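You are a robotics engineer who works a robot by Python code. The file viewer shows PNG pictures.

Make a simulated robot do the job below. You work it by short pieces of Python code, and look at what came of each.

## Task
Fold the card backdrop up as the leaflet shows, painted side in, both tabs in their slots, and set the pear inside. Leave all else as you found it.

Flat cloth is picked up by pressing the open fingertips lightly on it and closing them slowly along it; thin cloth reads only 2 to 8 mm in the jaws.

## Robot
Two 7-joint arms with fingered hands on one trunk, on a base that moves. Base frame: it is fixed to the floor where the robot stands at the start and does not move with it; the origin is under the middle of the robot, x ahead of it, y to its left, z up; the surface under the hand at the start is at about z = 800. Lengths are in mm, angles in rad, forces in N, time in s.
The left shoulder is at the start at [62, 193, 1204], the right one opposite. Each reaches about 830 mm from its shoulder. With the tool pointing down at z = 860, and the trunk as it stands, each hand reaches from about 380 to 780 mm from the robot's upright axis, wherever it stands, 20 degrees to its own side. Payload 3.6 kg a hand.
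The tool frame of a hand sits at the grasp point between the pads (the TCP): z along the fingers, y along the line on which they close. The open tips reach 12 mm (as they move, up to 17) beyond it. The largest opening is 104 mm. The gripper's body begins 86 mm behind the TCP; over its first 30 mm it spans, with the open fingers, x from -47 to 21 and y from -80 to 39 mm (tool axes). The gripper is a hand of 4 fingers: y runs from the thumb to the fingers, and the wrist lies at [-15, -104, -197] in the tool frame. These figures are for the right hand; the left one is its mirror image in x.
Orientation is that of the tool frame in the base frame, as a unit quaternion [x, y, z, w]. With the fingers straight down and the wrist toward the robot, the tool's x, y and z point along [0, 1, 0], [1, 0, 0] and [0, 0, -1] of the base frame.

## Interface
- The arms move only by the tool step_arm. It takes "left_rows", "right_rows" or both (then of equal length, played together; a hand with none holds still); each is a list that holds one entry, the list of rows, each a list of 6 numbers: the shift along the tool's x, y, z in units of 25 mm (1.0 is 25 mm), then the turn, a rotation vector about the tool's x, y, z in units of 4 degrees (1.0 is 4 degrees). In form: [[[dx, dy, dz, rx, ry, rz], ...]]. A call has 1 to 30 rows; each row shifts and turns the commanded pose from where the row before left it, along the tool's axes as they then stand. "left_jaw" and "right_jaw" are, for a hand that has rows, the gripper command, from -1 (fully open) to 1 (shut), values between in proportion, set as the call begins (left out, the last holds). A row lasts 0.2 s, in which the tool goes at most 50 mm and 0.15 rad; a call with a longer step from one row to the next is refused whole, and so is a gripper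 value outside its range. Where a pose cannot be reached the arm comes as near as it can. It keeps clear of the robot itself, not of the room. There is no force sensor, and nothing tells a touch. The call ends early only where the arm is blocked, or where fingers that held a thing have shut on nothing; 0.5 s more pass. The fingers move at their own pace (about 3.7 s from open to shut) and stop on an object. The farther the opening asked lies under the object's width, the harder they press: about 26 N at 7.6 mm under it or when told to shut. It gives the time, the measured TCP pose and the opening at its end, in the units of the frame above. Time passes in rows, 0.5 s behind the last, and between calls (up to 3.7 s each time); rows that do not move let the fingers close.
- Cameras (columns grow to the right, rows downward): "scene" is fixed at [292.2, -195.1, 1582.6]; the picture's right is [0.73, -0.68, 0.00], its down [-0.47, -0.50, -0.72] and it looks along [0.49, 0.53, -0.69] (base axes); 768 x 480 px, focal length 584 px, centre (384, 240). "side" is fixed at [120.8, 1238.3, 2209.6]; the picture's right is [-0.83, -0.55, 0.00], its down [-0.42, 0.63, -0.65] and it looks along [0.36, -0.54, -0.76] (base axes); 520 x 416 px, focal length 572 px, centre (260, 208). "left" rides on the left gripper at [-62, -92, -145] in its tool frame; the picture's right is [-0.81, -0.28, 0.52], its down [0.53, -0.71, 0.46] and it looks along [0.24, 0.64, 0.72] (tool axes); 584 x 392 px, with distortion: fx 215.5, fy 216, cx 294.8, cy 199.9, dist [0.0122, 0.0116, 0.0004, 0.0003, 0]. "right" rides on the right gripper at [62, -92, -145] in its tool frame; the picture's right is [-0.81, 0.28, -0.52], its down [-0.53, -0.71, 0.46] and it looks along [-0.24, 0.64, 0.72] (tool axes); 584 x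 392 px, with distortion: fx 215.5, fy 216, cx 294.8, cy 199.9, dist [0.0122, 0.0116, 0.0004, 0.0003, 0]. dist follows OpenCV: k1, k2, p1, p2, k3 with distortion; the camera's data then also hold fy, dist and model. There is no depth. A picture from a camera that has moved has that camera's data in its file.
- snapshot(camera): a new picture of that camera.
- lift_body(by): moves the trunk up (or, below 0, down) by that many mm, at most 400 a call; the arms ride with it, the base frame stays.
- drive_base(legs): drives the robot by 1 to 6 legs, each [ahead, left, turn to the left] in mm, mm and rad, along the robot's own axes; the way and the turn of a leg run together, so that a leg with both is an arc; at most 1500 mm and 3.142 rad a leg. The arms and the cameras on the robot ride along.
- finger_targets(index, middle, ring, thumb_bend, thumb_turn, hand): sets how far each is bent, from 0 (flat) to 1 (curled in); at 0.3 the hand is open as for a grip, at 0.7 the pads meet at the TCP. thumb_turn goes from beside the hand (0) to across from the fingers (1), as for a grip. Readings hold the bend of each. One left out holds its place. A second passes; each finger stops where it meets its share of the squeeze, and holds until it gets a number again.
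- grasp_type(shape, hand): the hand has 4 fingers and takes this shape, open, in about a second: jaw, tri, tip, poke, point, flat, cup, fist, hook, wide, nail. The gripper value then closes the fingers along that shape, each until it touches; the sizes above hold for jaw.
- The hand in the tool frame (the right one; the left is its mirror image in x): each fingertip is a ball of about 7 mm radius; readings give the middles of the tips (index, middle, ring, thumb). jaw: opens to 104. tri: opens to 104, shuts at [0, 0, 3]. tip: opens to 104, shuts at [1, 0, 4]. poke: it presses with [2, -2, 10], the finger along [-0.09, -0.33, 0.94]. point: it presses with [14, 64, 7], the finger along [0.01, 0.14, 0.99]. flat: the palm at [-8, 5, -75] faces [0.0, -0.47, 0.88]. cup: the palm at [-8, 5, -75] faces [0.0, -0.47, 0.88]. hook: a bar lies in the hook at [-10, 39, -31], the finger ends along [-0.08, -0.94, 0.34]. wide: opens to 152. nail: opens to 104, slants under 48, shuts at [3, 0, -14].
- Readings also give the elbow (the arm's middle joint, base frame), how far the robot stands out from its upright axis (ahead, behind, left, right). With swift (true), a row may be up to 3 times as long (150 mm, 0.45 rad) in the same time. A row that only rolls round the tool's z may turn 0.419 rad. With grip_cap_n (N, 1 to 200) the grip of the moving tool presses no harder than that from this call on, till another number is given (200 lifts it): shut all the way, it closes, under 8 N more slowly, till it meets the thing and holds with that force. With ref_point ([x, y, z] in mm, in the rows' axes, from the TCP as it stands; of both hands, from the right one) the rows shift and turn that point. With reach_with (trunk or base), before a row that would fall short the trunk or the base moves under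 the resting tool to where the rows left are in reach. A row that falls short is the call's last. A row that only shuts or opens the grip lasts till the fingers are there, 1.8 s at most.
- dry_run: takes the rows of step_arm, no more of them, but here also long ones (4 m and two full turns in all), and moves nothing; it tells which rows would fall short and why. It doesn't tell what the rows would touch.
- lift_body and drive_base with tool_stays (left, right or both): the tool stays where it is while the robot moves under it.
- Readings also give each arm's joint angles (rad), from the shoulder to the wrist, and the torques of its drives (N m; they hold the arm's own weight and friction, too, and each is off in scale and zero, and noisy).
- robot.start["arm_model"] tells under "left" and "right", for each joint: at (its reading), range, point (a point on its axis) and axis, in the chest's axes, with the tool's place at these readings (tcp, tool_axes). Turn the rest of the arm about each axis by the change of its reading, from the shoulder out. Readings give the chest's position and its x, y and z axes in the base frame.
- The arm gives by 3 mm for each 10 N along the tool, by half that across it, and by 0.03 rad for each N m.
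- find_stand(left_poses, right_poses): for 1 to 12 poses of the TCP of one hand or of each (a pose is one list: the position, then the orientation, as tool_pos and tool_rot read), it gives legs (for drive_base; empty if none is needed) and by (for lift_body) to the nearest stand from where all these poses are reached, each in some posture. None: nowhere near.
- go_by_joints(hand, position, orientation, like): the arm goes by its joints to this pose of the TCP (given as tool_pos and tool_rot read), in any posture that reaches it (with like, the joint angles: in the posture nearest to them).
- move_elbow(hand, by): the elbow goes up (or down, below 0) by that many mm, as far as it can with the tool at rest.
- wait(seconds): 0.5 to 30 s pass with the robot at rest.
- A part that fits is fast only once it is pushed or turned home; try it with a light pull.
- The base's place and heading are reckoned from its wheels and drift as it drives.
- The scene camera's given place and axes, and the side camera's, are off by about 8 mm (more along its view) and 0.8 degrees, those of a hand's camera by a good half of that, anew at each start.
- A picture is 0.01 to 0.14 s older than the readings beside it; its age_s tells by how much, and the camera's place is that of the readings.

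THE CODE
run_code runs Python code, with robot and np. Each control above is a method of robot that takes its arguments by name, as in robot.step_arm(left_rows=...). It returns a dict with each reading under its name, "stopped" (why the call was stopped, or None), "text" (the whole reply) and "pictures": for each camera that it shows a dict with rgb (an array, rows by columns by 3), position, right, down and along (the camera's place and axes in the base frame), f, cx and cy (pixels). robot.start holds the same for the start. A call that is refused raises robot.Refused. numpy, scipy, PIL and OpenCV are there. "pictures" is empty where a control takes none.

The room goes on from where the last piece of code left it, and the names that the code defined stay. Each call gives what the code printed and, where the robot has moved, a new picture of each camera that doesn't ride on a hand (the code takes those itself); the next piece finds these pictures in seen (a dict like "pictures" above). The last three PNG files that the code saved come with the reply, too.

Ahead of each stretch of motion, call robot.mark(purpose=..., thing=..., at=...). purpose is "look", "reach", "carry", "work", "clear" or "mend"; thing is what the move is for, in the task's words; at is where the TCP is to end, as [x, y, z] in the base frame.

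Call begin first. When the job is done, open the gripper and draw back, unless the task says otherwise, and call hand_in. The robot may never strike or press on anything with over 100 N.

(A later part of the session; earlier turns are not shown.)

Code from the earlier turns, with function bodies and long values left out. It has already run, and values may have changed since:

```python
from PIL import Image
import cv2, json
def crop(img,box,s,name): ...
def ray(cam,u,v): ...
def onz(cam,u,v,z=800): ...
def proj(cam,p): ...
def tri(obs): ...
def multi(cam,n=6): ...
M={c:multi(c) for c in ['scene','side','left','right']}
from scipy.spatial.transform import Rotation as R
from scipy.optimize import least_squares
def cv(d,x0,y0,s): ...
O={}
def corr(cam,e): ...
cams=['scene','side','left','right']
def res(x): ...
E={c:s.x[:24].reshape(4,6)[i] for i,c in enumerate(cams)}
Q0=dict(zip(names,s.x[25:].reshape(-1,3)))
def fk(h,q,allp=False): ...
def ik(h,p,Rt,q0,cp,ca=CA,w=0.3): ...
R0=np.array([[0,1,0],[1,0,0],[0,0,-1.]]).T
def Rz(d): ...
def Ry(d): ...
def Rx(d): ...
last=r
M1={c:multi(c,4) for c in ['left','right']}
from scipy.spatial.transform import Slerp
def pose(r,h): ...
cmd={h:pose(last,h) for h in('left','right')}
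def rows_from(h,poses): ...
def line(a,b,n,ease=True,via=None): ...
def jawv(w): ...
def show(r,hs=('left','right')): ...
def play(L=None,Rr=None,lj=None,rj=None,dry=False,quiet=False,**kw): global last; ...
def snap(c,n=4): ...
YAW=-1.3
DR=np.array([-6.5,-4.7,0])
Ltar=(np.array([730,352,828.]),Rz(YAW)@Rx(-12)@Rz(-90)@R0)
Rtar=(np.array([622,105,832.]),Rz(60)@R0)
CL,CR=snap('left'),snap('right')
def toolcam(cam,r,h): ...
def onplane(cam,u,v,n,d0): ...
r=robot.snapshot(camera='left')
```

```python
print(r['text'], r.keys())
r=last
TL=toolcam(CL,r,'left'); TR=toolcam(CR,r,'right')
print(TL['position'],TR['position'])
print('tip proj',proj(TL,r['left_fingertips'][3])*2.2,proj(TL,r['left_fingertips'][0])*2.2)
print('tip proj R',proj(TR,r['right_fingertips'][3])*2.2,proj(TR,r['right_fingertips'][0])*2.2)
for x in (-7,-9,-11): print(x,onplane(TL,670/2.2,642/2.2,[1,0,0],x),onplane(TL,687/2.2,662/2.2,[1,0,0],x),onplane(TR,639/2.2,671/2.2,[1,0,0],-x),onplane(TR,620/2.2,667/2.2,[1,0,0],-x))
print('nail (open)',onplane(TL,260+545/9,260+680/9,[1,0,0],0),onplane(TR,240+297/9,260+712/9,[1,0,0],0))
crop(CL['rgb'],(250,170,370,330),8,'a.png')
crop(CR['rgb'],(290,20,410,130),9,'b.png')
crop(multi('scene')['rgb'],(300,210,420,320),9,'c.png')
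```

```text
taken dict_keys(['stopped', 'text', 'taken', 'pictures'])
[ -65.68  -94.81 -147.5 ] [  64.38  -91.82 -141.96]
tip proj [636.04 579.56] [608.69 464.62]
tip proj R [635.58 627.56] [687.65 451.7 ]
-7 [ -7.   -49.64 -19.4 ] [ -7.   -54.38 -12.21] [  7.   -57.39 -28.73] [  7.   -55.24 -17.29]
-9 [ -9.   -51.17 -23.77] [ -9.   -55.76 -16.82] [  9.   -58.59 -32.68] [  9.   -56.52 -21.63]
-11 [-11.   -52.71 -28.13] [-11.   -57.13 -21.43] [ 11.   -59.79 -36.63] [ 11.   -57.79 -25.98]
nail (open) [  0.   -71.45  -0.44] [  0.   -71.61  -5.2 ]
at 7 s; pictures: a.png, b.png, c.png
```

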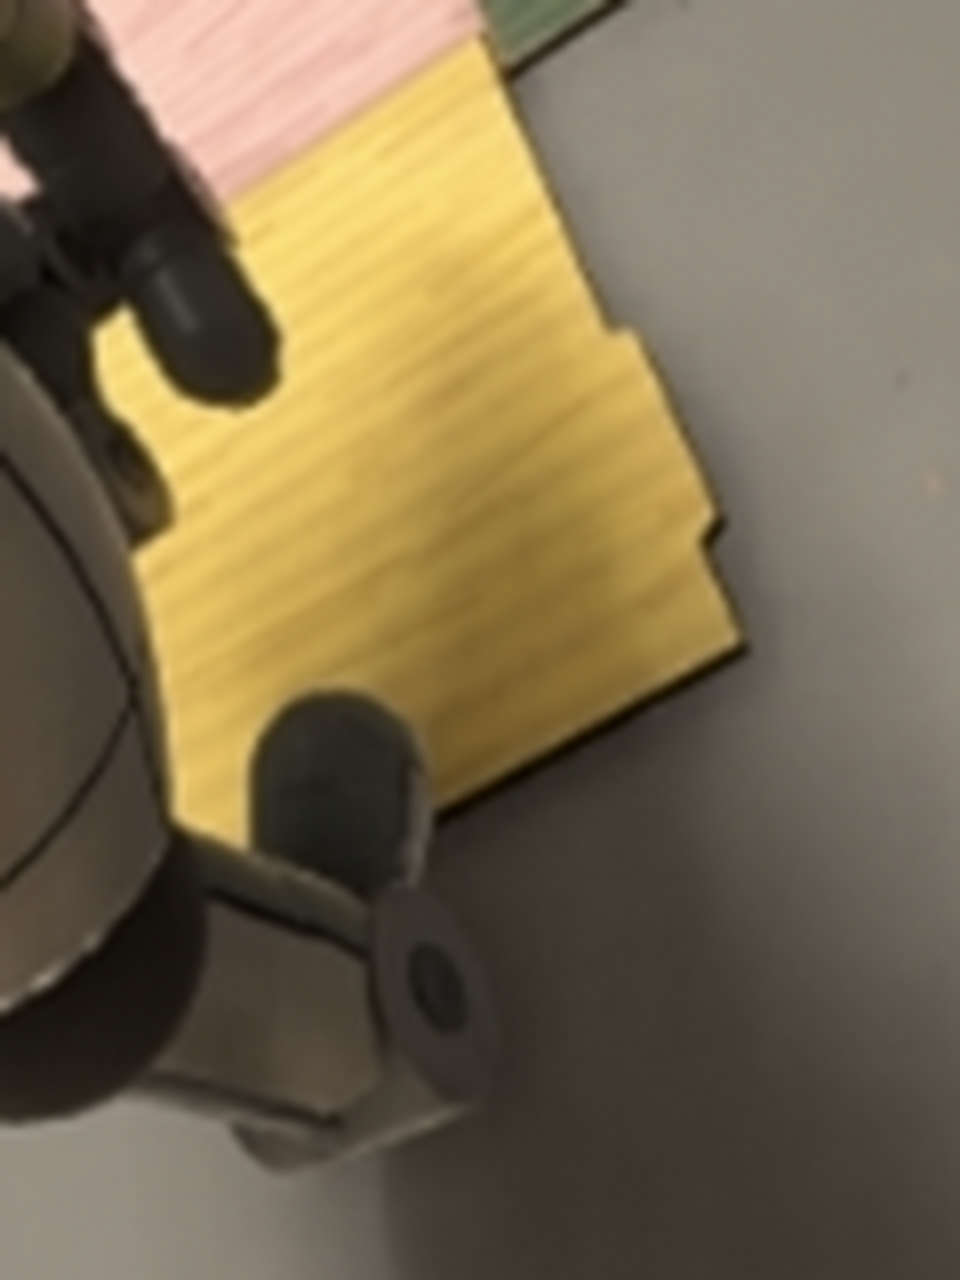

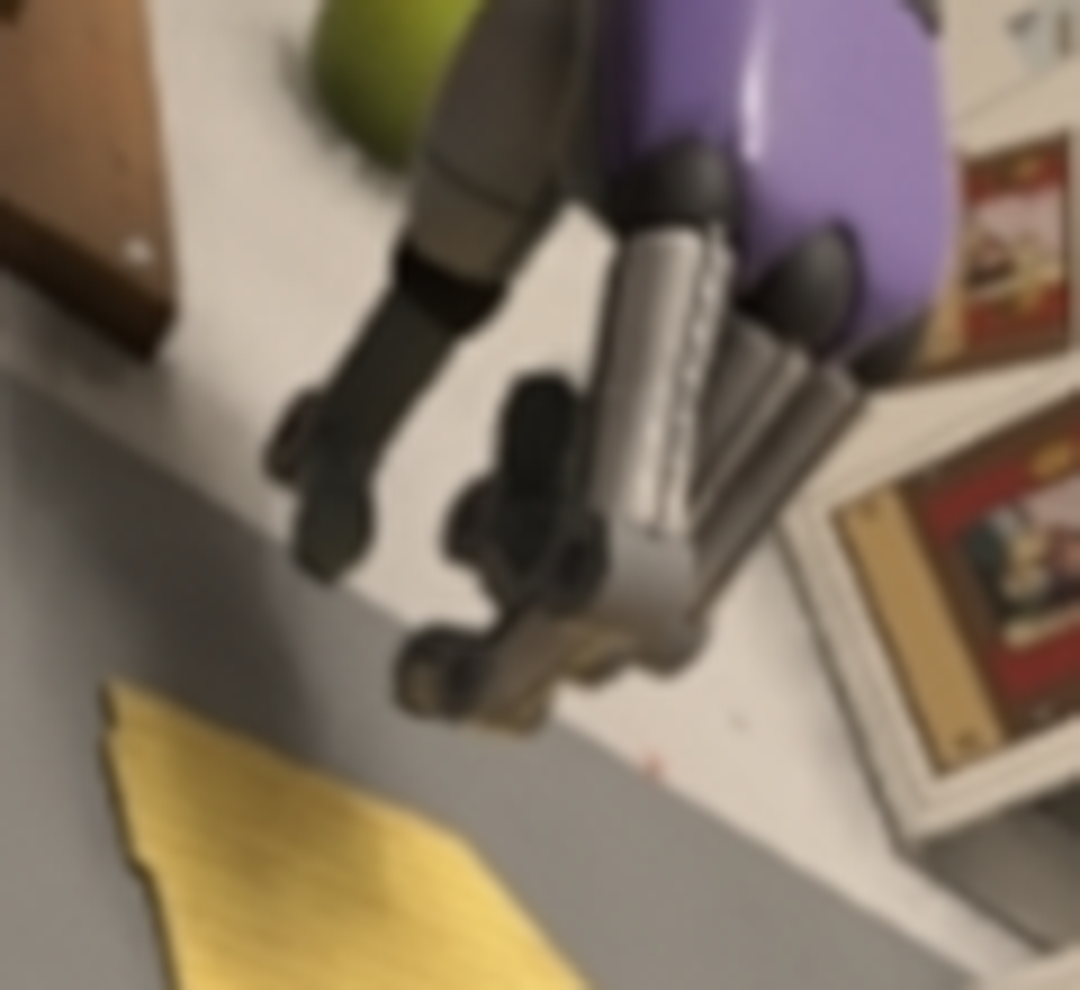

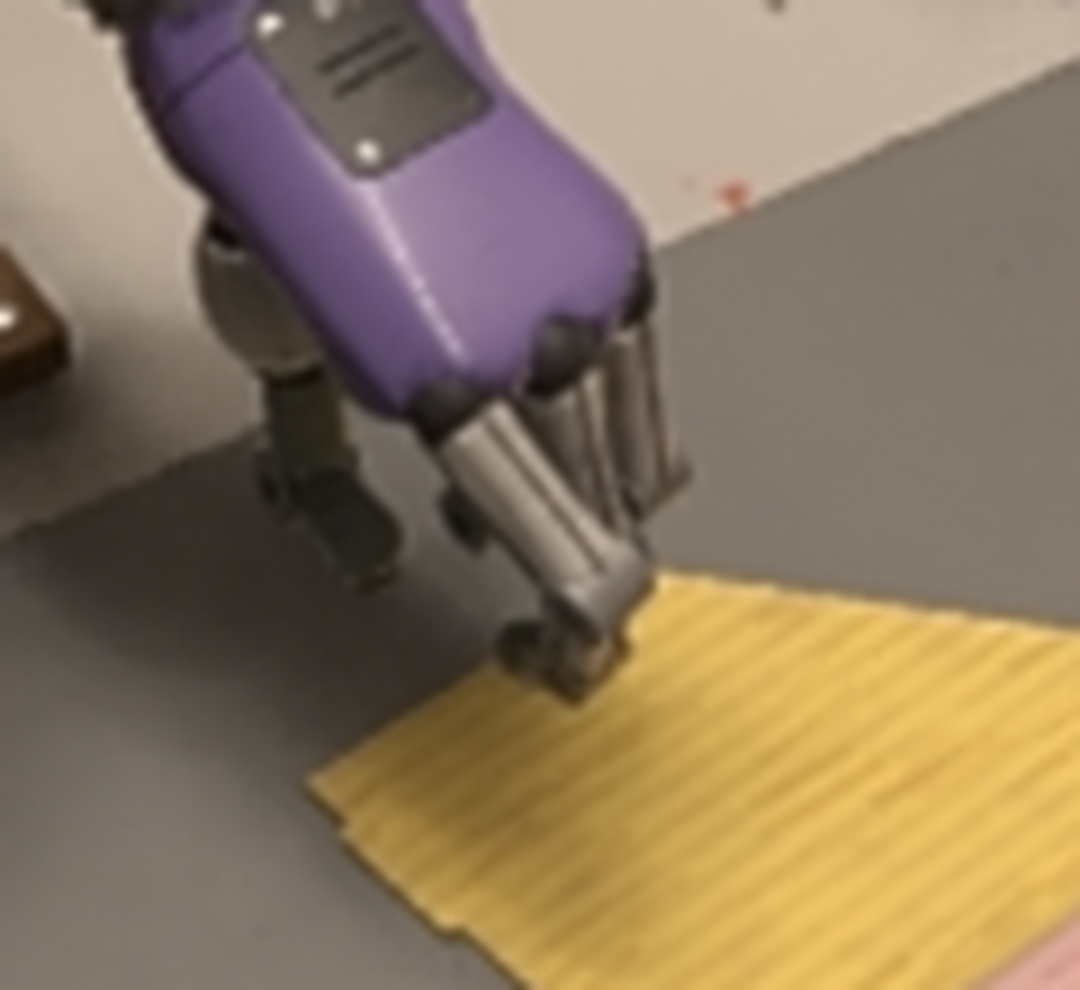

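```python
M2={c:multi(c,6) for c in cams}; r2=last
crop(M2['left']['rgb'],(230,50,450,200),6.5,'a.png')
crop(M2['right']['rgb'],(140,80,350,360),5,'b.png')
crop(M1['left']['rgb'],(310,0,584,260),5,'c.png')
```

```text
at 7 s; pictures: a.png, b.png, c.png
```

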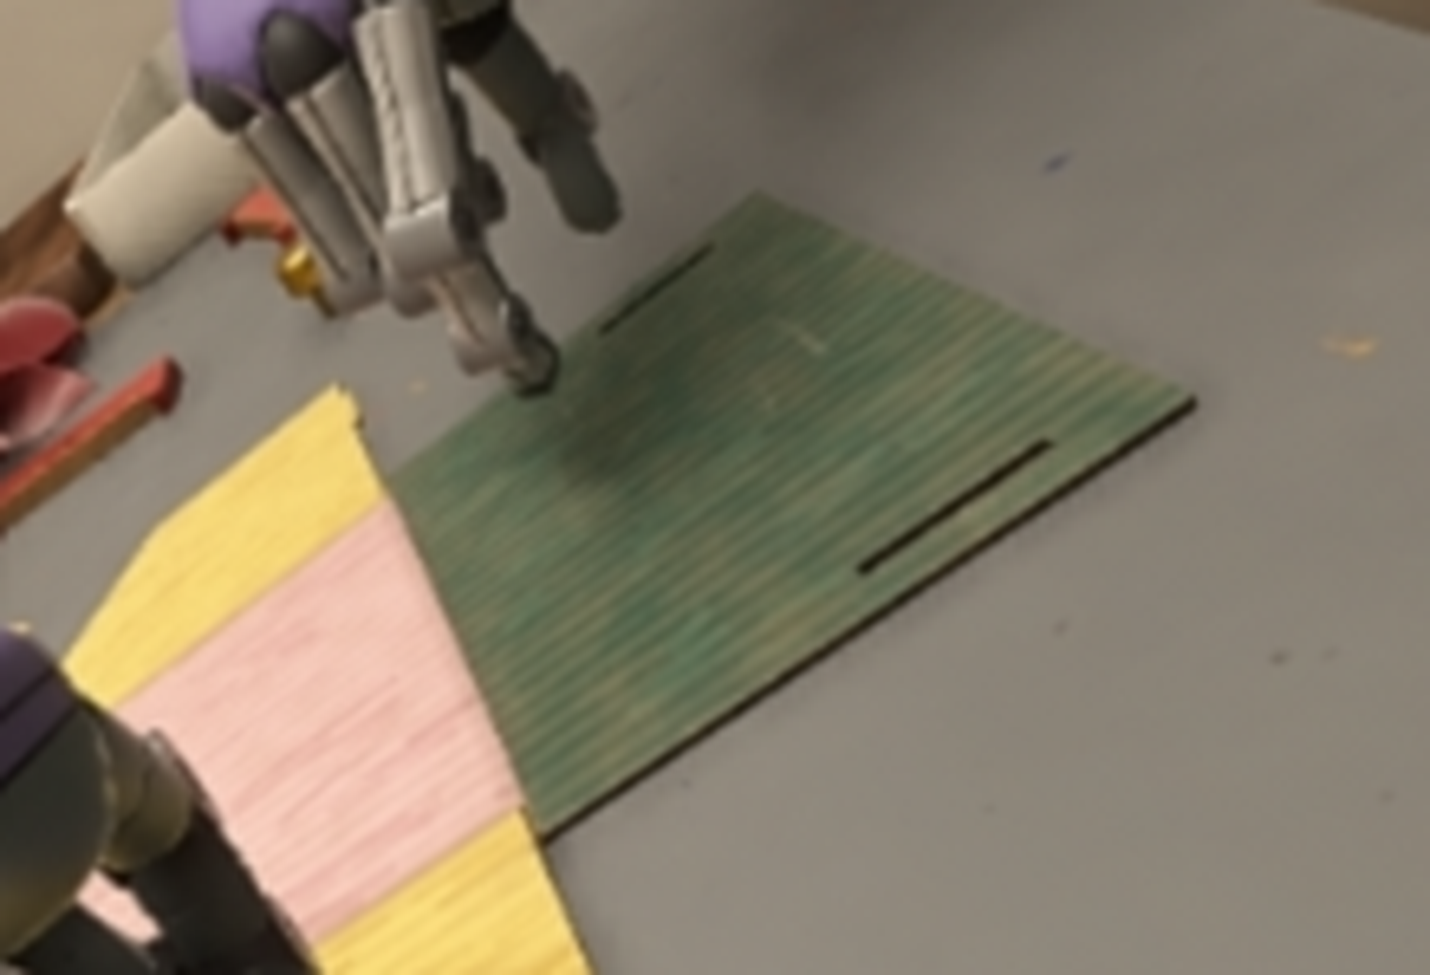

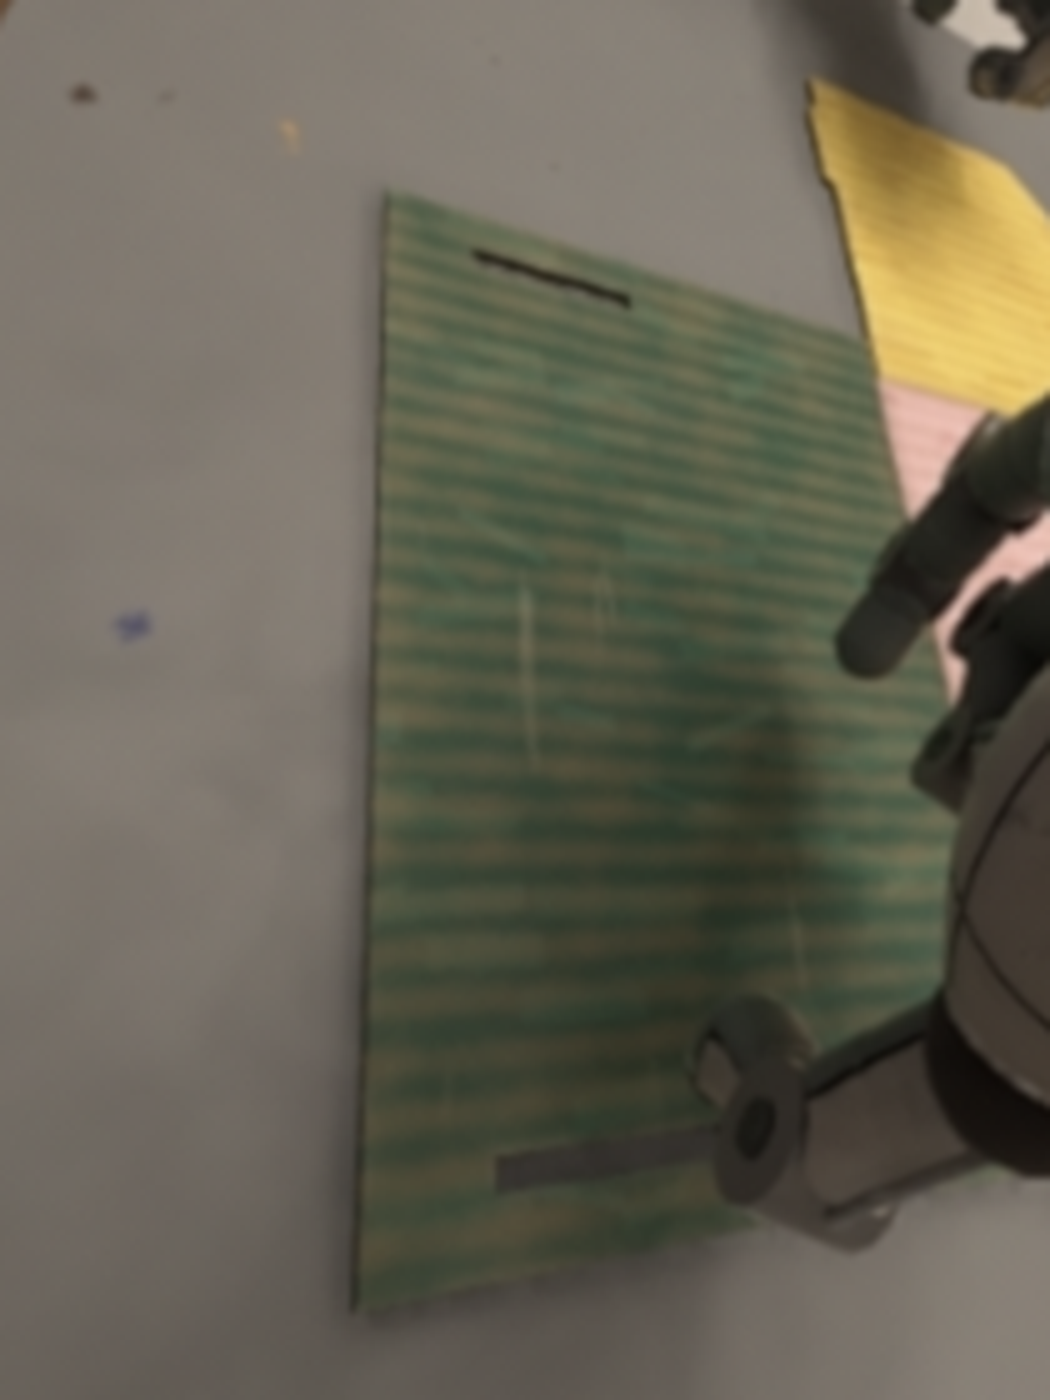

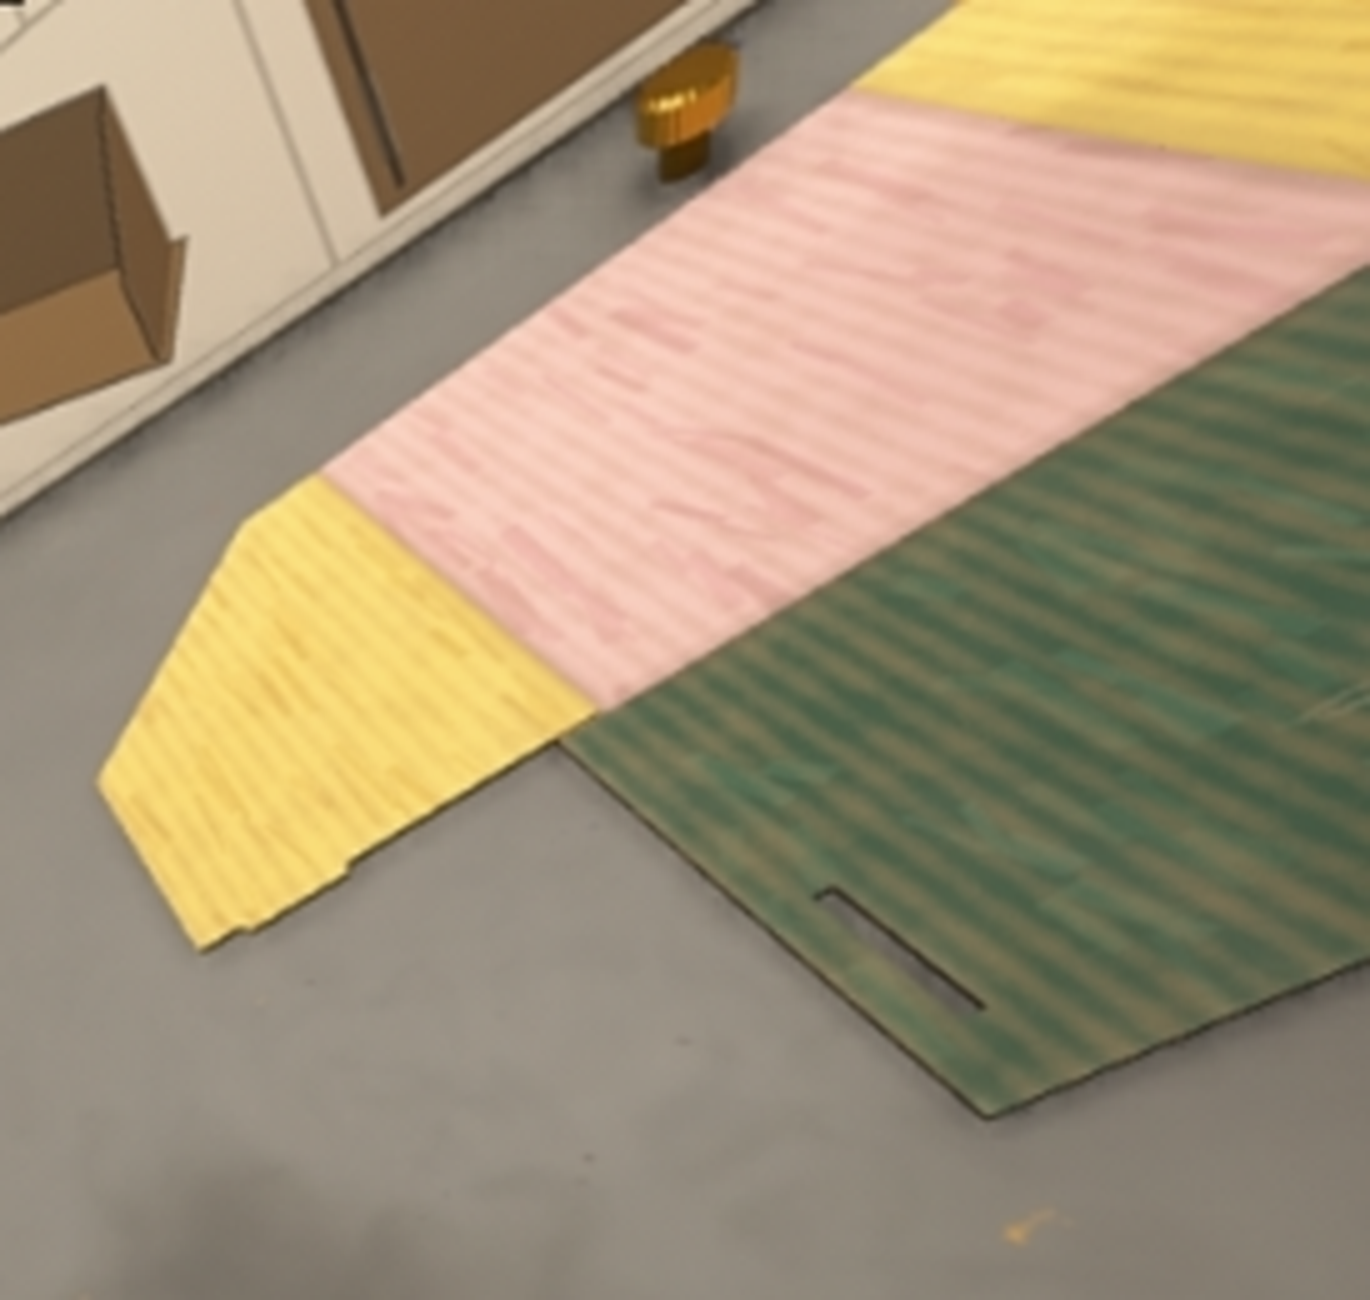

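```python
V=[]  # (camera name, cam dict, frame0?, obs)
for c in cams: V.append((c,M[c],True,O[c]))
V.append(('left',M1['left'],False,cv({'wL_mid':(96,781),'wL_bot':(200,950),'wL_top':(244,521),'bk_TL':(319,469),'bk_TR':(852,88),'bk_BL':(602,713),'fl_NL':(988,1114),'fl_FL':(559,738),'tabL_a':(252,931),'tabL_b':(349,874),'dot2':(588,1157),'dot3':(684,1041)},310,0,5)))
V.append(('right',M1['right'],False,cv({'wR_bot':(660,757),'bk_BL':(62,468),'bk_BR':(464,660),'bk_TL':(346,283),'bk_TR':(582,439),'or1':(561,772),'blue2':(617,392),'dot1':(544,829),'wL_top':(299,250)},0,0,2.2)))
o=cv({'fl_NR':(759,188),'fl_NL':(1194,395),'bk_BL':(523,803),'bk_BR':(393,495),'wR_bot':(336,383),'wR_mid':(157,527),'blue':(1057,161),'or1':(418,386),'fl_FL':(541,835),'dot2':(1279,657),'dot3':(1061,627),'Rthumb':(589,199),'Rindex':(530,364)},230,50,6.5)
o.update(cv({'wL_bot':(741,642),'tabL_a':(717,514),'tabL_b':(634,331),'Lthumb':(338,776),'Lindex':(228,353),'Lip':(437,986)},250,170,8))
V.append(('left',M2['left'],False,o))
o=cv({'fl_NL':(388,186),'fl_NR':(356,1314),'blue':(133,626),'bk_BL':(878,378),'Rthumb':(752,1058),'Rindex':(870,644),'dot2':(494,60),'Rip':(755,1129)},140,80,5)
o.update(cv({'wL_bot':(110,676),'wL_mid':(452,828),'Lthumb':(333,538),'Lindex':(437,668)},290,20,9))
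V.append(('right',M2['right'],False,o))
V.append(('scene',M2['scene'],True,cv({'Lthumb':(366,543),'Lindex':(527,650),'Lip':(270,485),'Lnail':(380,580)},300,210,9)))
known={}
for h,H in(('left','L'),('right','R')):
    p,Rm=pose(r2,h); known[H+'thumb']=p+Rm@np.array(r2[h+'_fingertips'][3]); known[H+'index']=p+Rm@np.array(r2[h+'_fingertips'][0])
cnt={}
for v in V:
    for k in v[3]: cnt[k]=cnt.get(k,0)+1
names=sorted(k for k in cnt if cnt[k]>=2)
def drift(c,d):
    c=dict(c); Rd=R.from_rotvec([0,0,d[2]]).as_matrix(); o=np.array([700,150,0])
    c['position']=Rd@(c['position']-o)+o+[d[0],d[1],0]
    for k in('right','down','along'): c[k]=Rd@c[k]
    return c
def res(x,det=False):
    E=x[:24].reshape(4,6); zt,th=x[24:26]; d=x[26:29]; Qq=dict(zip(names,x[29:].reshape(-1,3))); r=[]
    for i,c in enumerate(cams):
        s=1 if i<2 else .55
        r+=list(E[i,:3]/(np.array([5,5,8])*s))+list(E[i,3:]/(0.009*s))
    for c,cam,f0,ob in V:
        cc=corr(cam,E[cams.index(c)])
        if f0: cc=drift(cc,d)
        for n in ob:
            if n in Qq:
                e=proj(cc,Qq[n])-ob[n]; r+=list(e/0.4)
                if det and np.abs(e).max()>0.8: print(c,n,e)
    for n in names:
        if n[:2] in('fl',) or n in('bk_BL','bk_BR'): r.append((Qq[n][2]-zt-th)/0.3)
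        if n[:3] in('blu','or1','dot'): r.append((Qq[n][2]-zt)/0.2)
        if n in known: r+=list((Qq[n]-known[n])/0.9)
    r.append((zt-800)/5); r.append((th-2.5)/1)
    return np.array(r)
init=lambda n: tri([(drift(corr(cam,E[c]),[-6.5,-4.7,0]) if f0 else corr(cam,E[c]),*ob[n]) for c,cam,f0,ob in V if n in ob])[0]
x0=np.r_[np.concatenate([E[c] for c in cams]),800,2.5,-6.5,-4.7,0,np.concatenate([init(n) for n in names])]
s=least_squares(res,x0,x_scale='jac',loss='soft_l1'); res(s.x,True)
E={c:s.x[:24].reshape(4,6)[i] for i,c in enumerate(cams)}; DRF=s.x[26:29]
print(s.cost,len(s.fun),s.x[24:29])
for c in E: print(c,E[c][:3],np.degrees(E[c][3:]))
Q=dict(zip(names,s.x[29:].reshape(-1,3)))
for n in names: print(n,Q[n],(Q[n]-known[n]) if n in known else '')
def snap(c,n=4):
    k=corr(multi(c,n),E[c]); return drift(k,DRF) if c in('scene','side') else k
S=drift(corr(M2['scene'],E['scene']),DRF)
print('nail',onplane(S,300+380/9,210+580/9,[1,0,0],Q['Lthumb'][0])-Q['Lthumb'])
```

```text
scene fl_NL [-0.3  -0.94]
right bk_TR [0.38 0.81]
50.733099316003575 292 [800.75   2.43  -5.98  -5.24   0.  ]
scene [ -2.99 -10.8    5.62] [ 0.14  0.43 -0.04]
side [ 0.89 -2.04  4.33] [-0.39 -0.31 -0.05]
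left [ 1.06 -4.01 -2.09] [ 0.03 -0.03  0.  ]
right [-3.7  -2.5   0.37] [ 0.22 -0.12 -0.28]
Lindex [725.86 329.54 846.56] [0.22 0.1  0.44]
Lip [721.97 402.4  839.47] 
Lthumb [728.02 378.44 836.85] [-0.61 -0.33 -0.25]
Rindex [640.33 137.14 835.6 ] [1.08 0.17 0.19]
Rthumb [601.42  69.64 837.05] [ 0.71 -1.01 -0.44]
bk_BL [692.96 238.84 803.12] 
bk_BR [689.3   58.35 803.22] 
bk_TL [850.09 234.91 804.75] 
bk_TR [845.63  56.05 804.76] 
blue [523.86 145.74 800.78] 
blue2 [908.51  47.95 800.73] 
dot1 [641.25 -13.64 800.79] 
dot2 [589.82 314.8  800.72] 
dot3 [603.46 282.66 800.71] 
fl_FL [692.33 251.02 803.13] 
fl_FR [687.17  45.31 803.14] 
fl_NL [562.15 254.26 803.25] 
fl_NR [557.56  48.65 803.17] 
or1 [663.83 -13.09 800.74] 
tabL_a [692.84 346.84 802.87] 
tabL_b [691.78 315.94 803.32] 
tabR_a [685.58 -17.67 801.43] 
tabR_b [684.31 -49.82 803.12] 
wL_bot [696.45 363.13 803.67] 
wL_mid [781.25 361.55 804.84] 
wL_top [851.99 265.47 804.74] 
wR_bot [687.76 -65.93 803.18] 
wR_mid [773.36 -67.08 804.06] 
wR_top [846.62  24.8  804.61] 
nail [-0.   -2.06 -8.62]
at 7 s; pictures: none, as the robot has not moved
```

```python
def chest(r): return np.array(r['chest position']),np.array(r['chest axes']).T
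def camgap(h,q):
    p,Rt,ps=fk(h,q,True); c=p+Rt@np.array([62 if h=='right' else -62,-92,-145.])
    a,b=ps[4],ps[5]; u=(b-a)/np.linalg.norm(b-a); t=(c-b)@u
    return round(float(np.linalg.norm(c-b-t*u))),round(float(t))
cp,ca=chest(last)
for h in('left','right'): print(h,camgap(h,np.array(last[h+'_joint angles'])),camgap(h,np.array(robot.start[h+'_joint angles'])),last[h+'_elbow'])
q=np.array(last['left_joint angles'])
for d3 in (0,-0.3,-0.6,-0.9,-1.2):
    q0=q.copy(); q0[2]+=d3*2.5
    q2,e=ik('left',cmd['left'][0]+[0,-5,-30],Rz(YAW)@Rx(-7)@Rz(-90)@R0,q0,cp,ca)
    print(q2,round(e,1),camgap('left',q2),ca@fk('left',q2,True)[2][3]+cp)
TL=toolcam(corr(M['left'],E['left']),robot.start,'left'); TR=toolcam(corr(M['right'],E['right']),robot.start,'right')
for x in(-1,0,1): print('nail (open)',onplane(TL,260+545/9,260+682/9,[1,0,0],x),onplane(TR,240+297/9,260+712/9,[1,0,0],-x))
print('ip open',onplane(TL,260+457/9,260+372/9,[1,0,0],-6.5),onplane(TR,240+374/9,260+394/9,[1,0,0],6.5))
```

```text
left (45, -83) (93, -9) [458.4, 475.4, 992.4]
right (88, -32) (94, 0) [373.7, -170.6, 933.9]
[ 1.05  0.46 -0.3   1.09  1.32 -1.61 -1.53] 0.0 (50, -80) [458.63 467.63 989.33]
[ 1.14  0.61 -0.64  1.09  1.6  -1.43 -1.51] 0.0 (62, -70) [ 462.    501.3  1017.43]
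[ 1.3   0.73 -1.04  1.09  1.9  -1.25 -1.54] 0.0 (74, -58) [ 472.39  524.74 1054.15]
[ 1.5   0.78 -1.45  1.09  2.2  -1.1  -1.62] 0.0 (82, -45) [ 486.79  534.19 1090.71]
[ 1.53  0.78 -1.51  1.09  2.24 -1.08 -1.64] 0.0 (83, -43) [ 489.02  534.56 1095.7 ]
nail (open) [ -1.   -67.27  -3.03] [  1.   -70.93  -4.58]
nail (open) [  0.   -66.92  -0.81] [  0.   -70.59  -2.45]
nail (open) [  1.   -66.57   1.41] [ -1.   -70.26  -0.31]
ip open [ -6.5  -49.99 -13.79] [  6.5  -53.78 -13.37]
at 7 s; pictures: none, as the robot has not moved
```

```python
def tipw(r,h,i):
    p,Rm=pose(r,h); return p+Rm@np.array(r[h+'_fingertips'][i])
THL=np.array(last['left_fingertips'][3])
RL=Rz(YAW)@Rx(-7)@Rz(-90)@R0
offL=np.array([-1.9,-1.3,-0.9]); offR=np.array([-1.3,-0.5,0.3])
def LT(p,Rm=None):
    Rm=RL if Rm is None else Rm
    return (np.array(p,float)-Rm@THL-offL,Rm)
Ltar=LT([718,376,810.5])
RH=Rz(85)@R0@Rx(-1.7)
Rtar=(np.array([648,108,808.5])-offR,RH)
print([ (Rtar[0]+offR+RH@np.array(last['right_fingertips'][i])) for i in(0,3)])
robot.mark(purpose='reach',thing='card backdrop, left wing',at=Ltar[0].tolist())
r=robot.move_elbow(hand='left',by=80); show(r,['left']); print(r['left_elbow'])
r=play(line(cmd['left'],Ltar,7),line(cmd['right'],Rtar,7,via=[649,108,830]))
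print(r['left_elbow'],r['right_elbow'],camgap('right',np.array(r['right_joint angles'])))
```

```text
[array([651.05, 145.17, 812.61]), array([644.16,  68.75, 812.63])]
left pos [727.9 351.9 829.2] err [-2.1 -0.1  1.2] roterr [ 0.41 -0.15 -0.07] gap 36.1
   tips [[-1.9, 24.8, -14.2], [8.8, -2.5, -47.4], [25.3, -6.9, -55.6], [-0.2, -25.4, -15.6]] idx [725.44 330.51 848.09] thumb [728.34 379.91 839.38]
   q [1.342, 0.791, -1.08, 1.122, 2.044, -1.262, -1.573] tq [13.12, 4.49, 6.18, 2.33, 0.86, 0.09, -0.08]
[467.4, 537.7, 1068.4]
left pos [720.  349.7 798.6] err [ 0.52 -0.49 -0.41] roterr [-0.11 -0.08 -0.07] gap 36.1
   tips [[-1.9, 24.8, -14.2], [8.8, -2.5, -47.4], [25.3, -6.9, -55.6], [-0.2, -25.4, -15.6]] idx [717.53 326.9  815.76] thumb [720.43 376.83 810.94]
   q [1.311, 0.785, -1.11, 1.161, 1.957, -1.197, -1.534] tq [13.73, 5.18, 6.33, 2.92, 0.79, 0.12, -0.04]
right pos [648.6 107.8 808.9] err [-0.7 -0.7  0.7] roterr [ 0.01 -0.16  0.07] gap 62.0
   tips [[0.2, 37.4, -3.0], [-7.8, -3.1, -46.9], [-25.3, -6.3, -55.2], [-0.6, -37.7, -5.0]] idx [651.6  144.97 813.03] thumb [645.93  70.06 812.76]
   q [0.873, 0.424, -0.618, 1.735, 1.094, -1.367, -0.815] tq [10.34, 2.54, 5.03, 2.78, 0.25, 0.09, 0.05]
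[467.3, 538.1, 1062.4] [418.8, -163.5, 951.6] (73, -59)
at 11 s; pictures: scene, side
```

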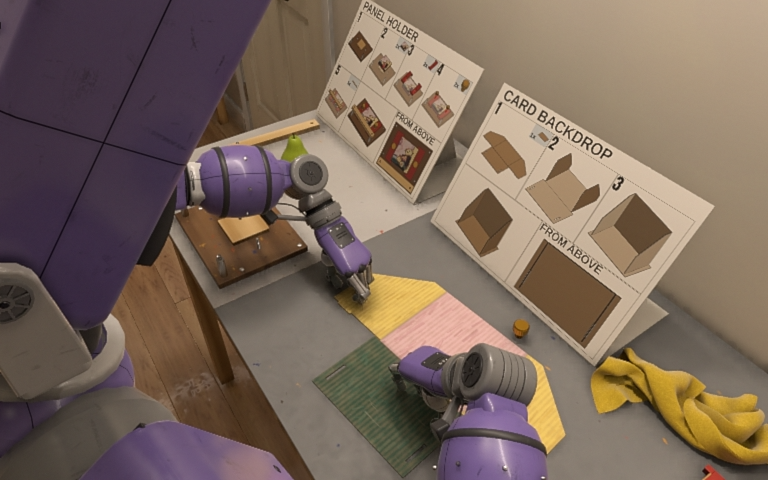

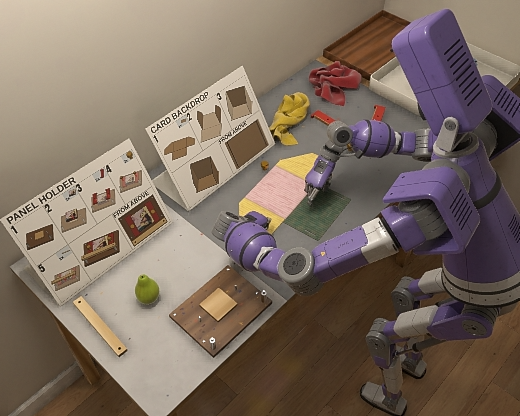

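```python
def force(r,r0,h):
    q=np.array(r[h+'_joint angles']); cp,ca=chest(r); p0=fk(h,q)[0]
    J=np.array([(fk(h,q+1e-4*np.eye(7)[i])[0]-p0)/1e-4 for i in range(7)])@ca.T/1000
    dt=np.array(r[h+'_joint torques'])-np.array(r0[h+'_joint torques'])
    w=1/np.array([.4,.4,.3,.3,.1,.1,.1])
    return -np.linalg.lstsq(J*w[:,None],dt*w,rcond=None)[0]
def sh(h,d,n=2): return line(cmd[h],(cmd[h][0]+np.array(d,float),cmd[h][1]),n,False)
rfree=last
robot.mark(purpose='work',thing='card backdrop, left wing',at=(cmd['left'][0]+[0,-2,-2.5]).tolist())
r=play(sh('left',[0,-2,-2.5]),sh('right',[0,0,-3.5]))
for h in('left','right'): print(h,'F',force(r,rfree,h))
CL=snap('left'); crop(CL['rgb'],(220,150,420,350),6,'a.png')
```

```text
left pos [719.2 348.3 796.6] err [-0.28  0.11  0.09] roterr [-0.11 -0.08 -0.07] gap 36.1
   tips [[-1.9, 24.8, -14.2], [8.8, -2.5, -47.4], [25.3, -6.9, -55.6], [-0.2, -25.4, -15.6]] idx [716.73 325.5  813.76] thumb [719.63 375.43 808.94]
   q [1.332, 0.791, -1.154, 1.161, 1.984, -1.175, -1.543] tq [12.89, 4.5, 6.05, 2.63, 0.6, 0.1, 0.01]
right pos [648.5 108.3 808.4] err [-0.8 -0.2  3.7] roterr [-0.22 -0.26  0.07] gap 61.9
   tips [[0.2, 37.4, -3.0], [-7.8, -3.1, -46.9], [-25.3, -6.3, -55.2], [-0.9, -39.2, -4.0]] idx [651.49 145.49 812.38] thumb [646.    69.08 811.37]
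   q [0.874, 0.422, -0.621, 1.737, 1.089, -1.367, -0.812] tq [8.78, 1.87, 3.73, 2.45, -0.04, 0.09, 0.0]
left F [0.01 0.46 1.8 ]
right F [-0.52 -2.03  4.48]
at 12 s; pictures: scene, side, a.png
```

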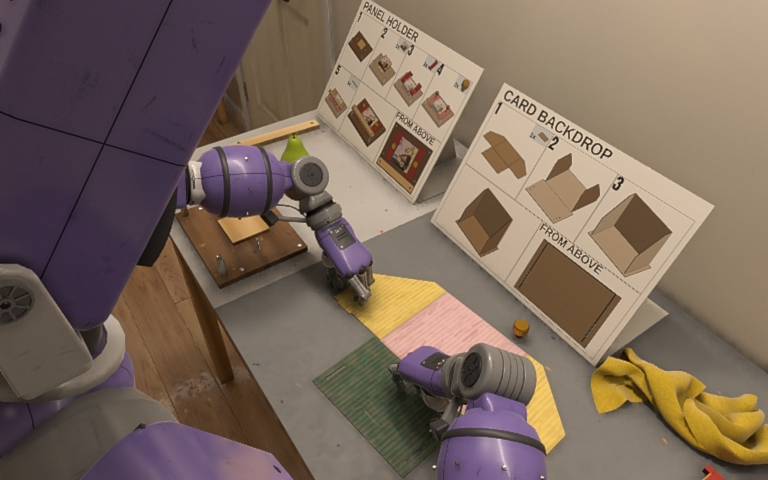

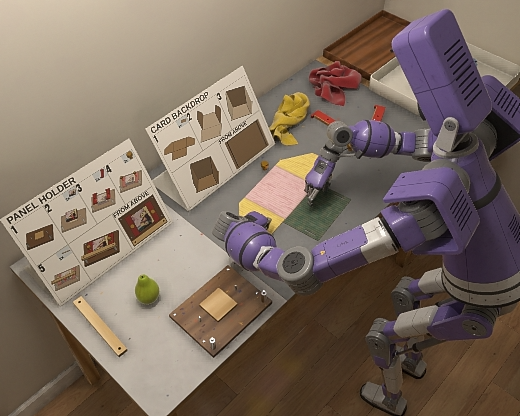

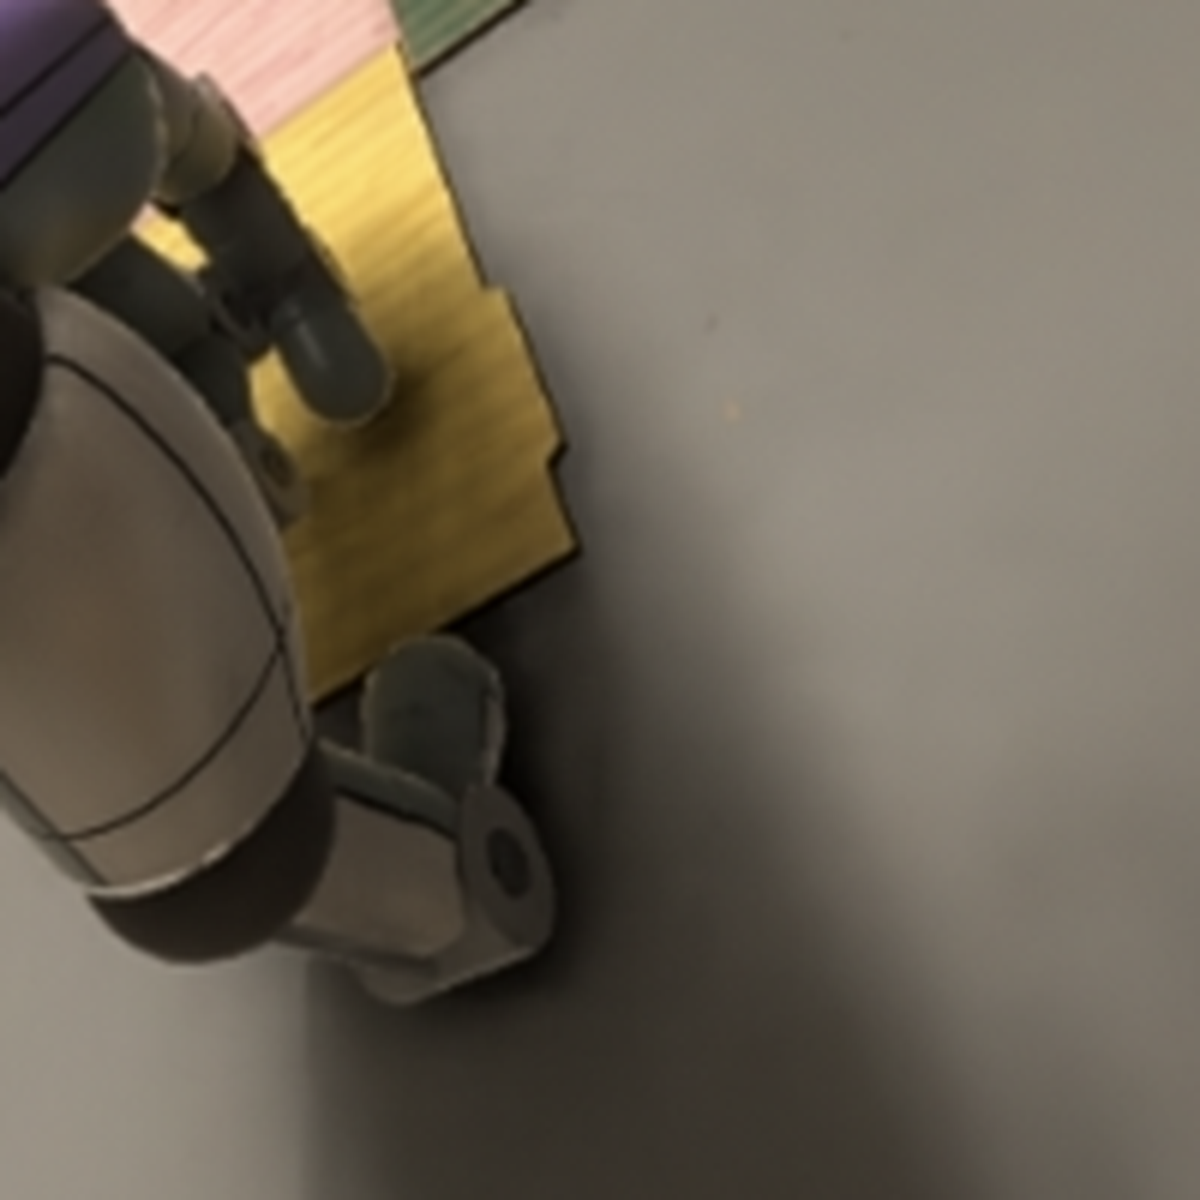

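```python
Lp=sh('left',[0,-1,-1.2],1); a=Lp[-1]; Lp+=line(a,(a[0]+[-0.2,-6.8,0],a[1]),4,False)
Rp=sh('right',[0,0,-1.5],1)*5
robot.mark(purpose='work',thing='card backdrop, left wing',at=Lp[-1][0].tolist())
r=play(Lp,Rp)
for h in('left','right'): print(h,'F',force(r,rfree,h))
def overlay(cam,box,s,name,polys=(),pts=(),gain=1.0):
    im=Image.fromarray(np.clip(255*(np.asarray(cam['rgb'],float)/255)**(1/gain),0,255).astype(np.uint8)).crop(box)
    im=np.array(im.resize((int(im.width*s),int(im.height*s)),Image.LANCZOS))
    f=lambda p:(proj(cam,p)-box[:2])*s
    for pl in polys:
        pl=[np.array(p,float) for p in pl]
        for a,b in zip(pl,pl[1:]+pl[:1]):
            xs=[a+(b-a)*t for t in np.linspace(0,1,12)]
            xs=[x for x in xs if (x-cam['position'])@cam['along']>0.4*np.linalg.norm(x-cam['position'])]
            if len(xs)>1: cv2.polylines(im,[np.round(np.array([f(x) for x in xs])*8).astype(np.int32)],False,(0,255,255),1,cv2.LINE_AA,3)
    for p in pts: cv2.circle(im,tuple(int(round(v)) for v in f(p)),3,(255,0,0),-1)
    Image.fromarray(im).save(name)
CL=snap('left'); overlay(CL,(250,140,380,330),7,'a.png',pts=[Q[k] for k in('wL_bot','tabL_a','tabL_b','bk_BL','fl_FL')],gain=1.5)
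CR=snap('right'); overlay(CR,(200,0,500,220),4.5,'b.png',pts=[Q[k] for k in('wL_bot','wL_mid','bk_BL','fl_FL','fl_NL')])
```

```text
left pos [716.9 341.1 796.4] err [-2.38  0.71  1.09] roterr [ 0.   -0.08  0.04] gap 36.4
   tips [[-1.9, 24.8, -14.2], [8.8, -2.5, -47.4], [25.3, -6.9, -55.6], [-2.9, -26.1, -14.6]] idx [714.47 318.26 813.51] thumb [714.59 368.84 807.71]
   q [1.328, 0.785, -1.155, 1.182, 1.97, -1.161, -1.52] tq [11.82, 1.62, 5.02, 3.34, 0.94, 0.34, -0.02]
right pos [648.8 109.5 808.6] err [-0.5  1.   5.4] roterr [-0.57 -0.36  0.06] gap 62.1
   tips [[0.2, 37.4, -3.0], [-7.8, -3.1, -46.9], [-25.3, -6.3, -55.2], [1.1, -39.3, -3.6]] idx [651.78 146.71 812.36] thumb [644.3   70.38 811.39]
   q [0.878, 0.421, -0.623, 1.737, 1.086, -1.368, -0.808] tq [7.31, 2.33, 3.66, 1.03, -0.23, 0.32, -0.18]
left F [-0.59  5.02  5.4 ]
right F [-2.03 -3.31  8.44]
at 13 s; pictures: scene, side, a.png, b.png
```

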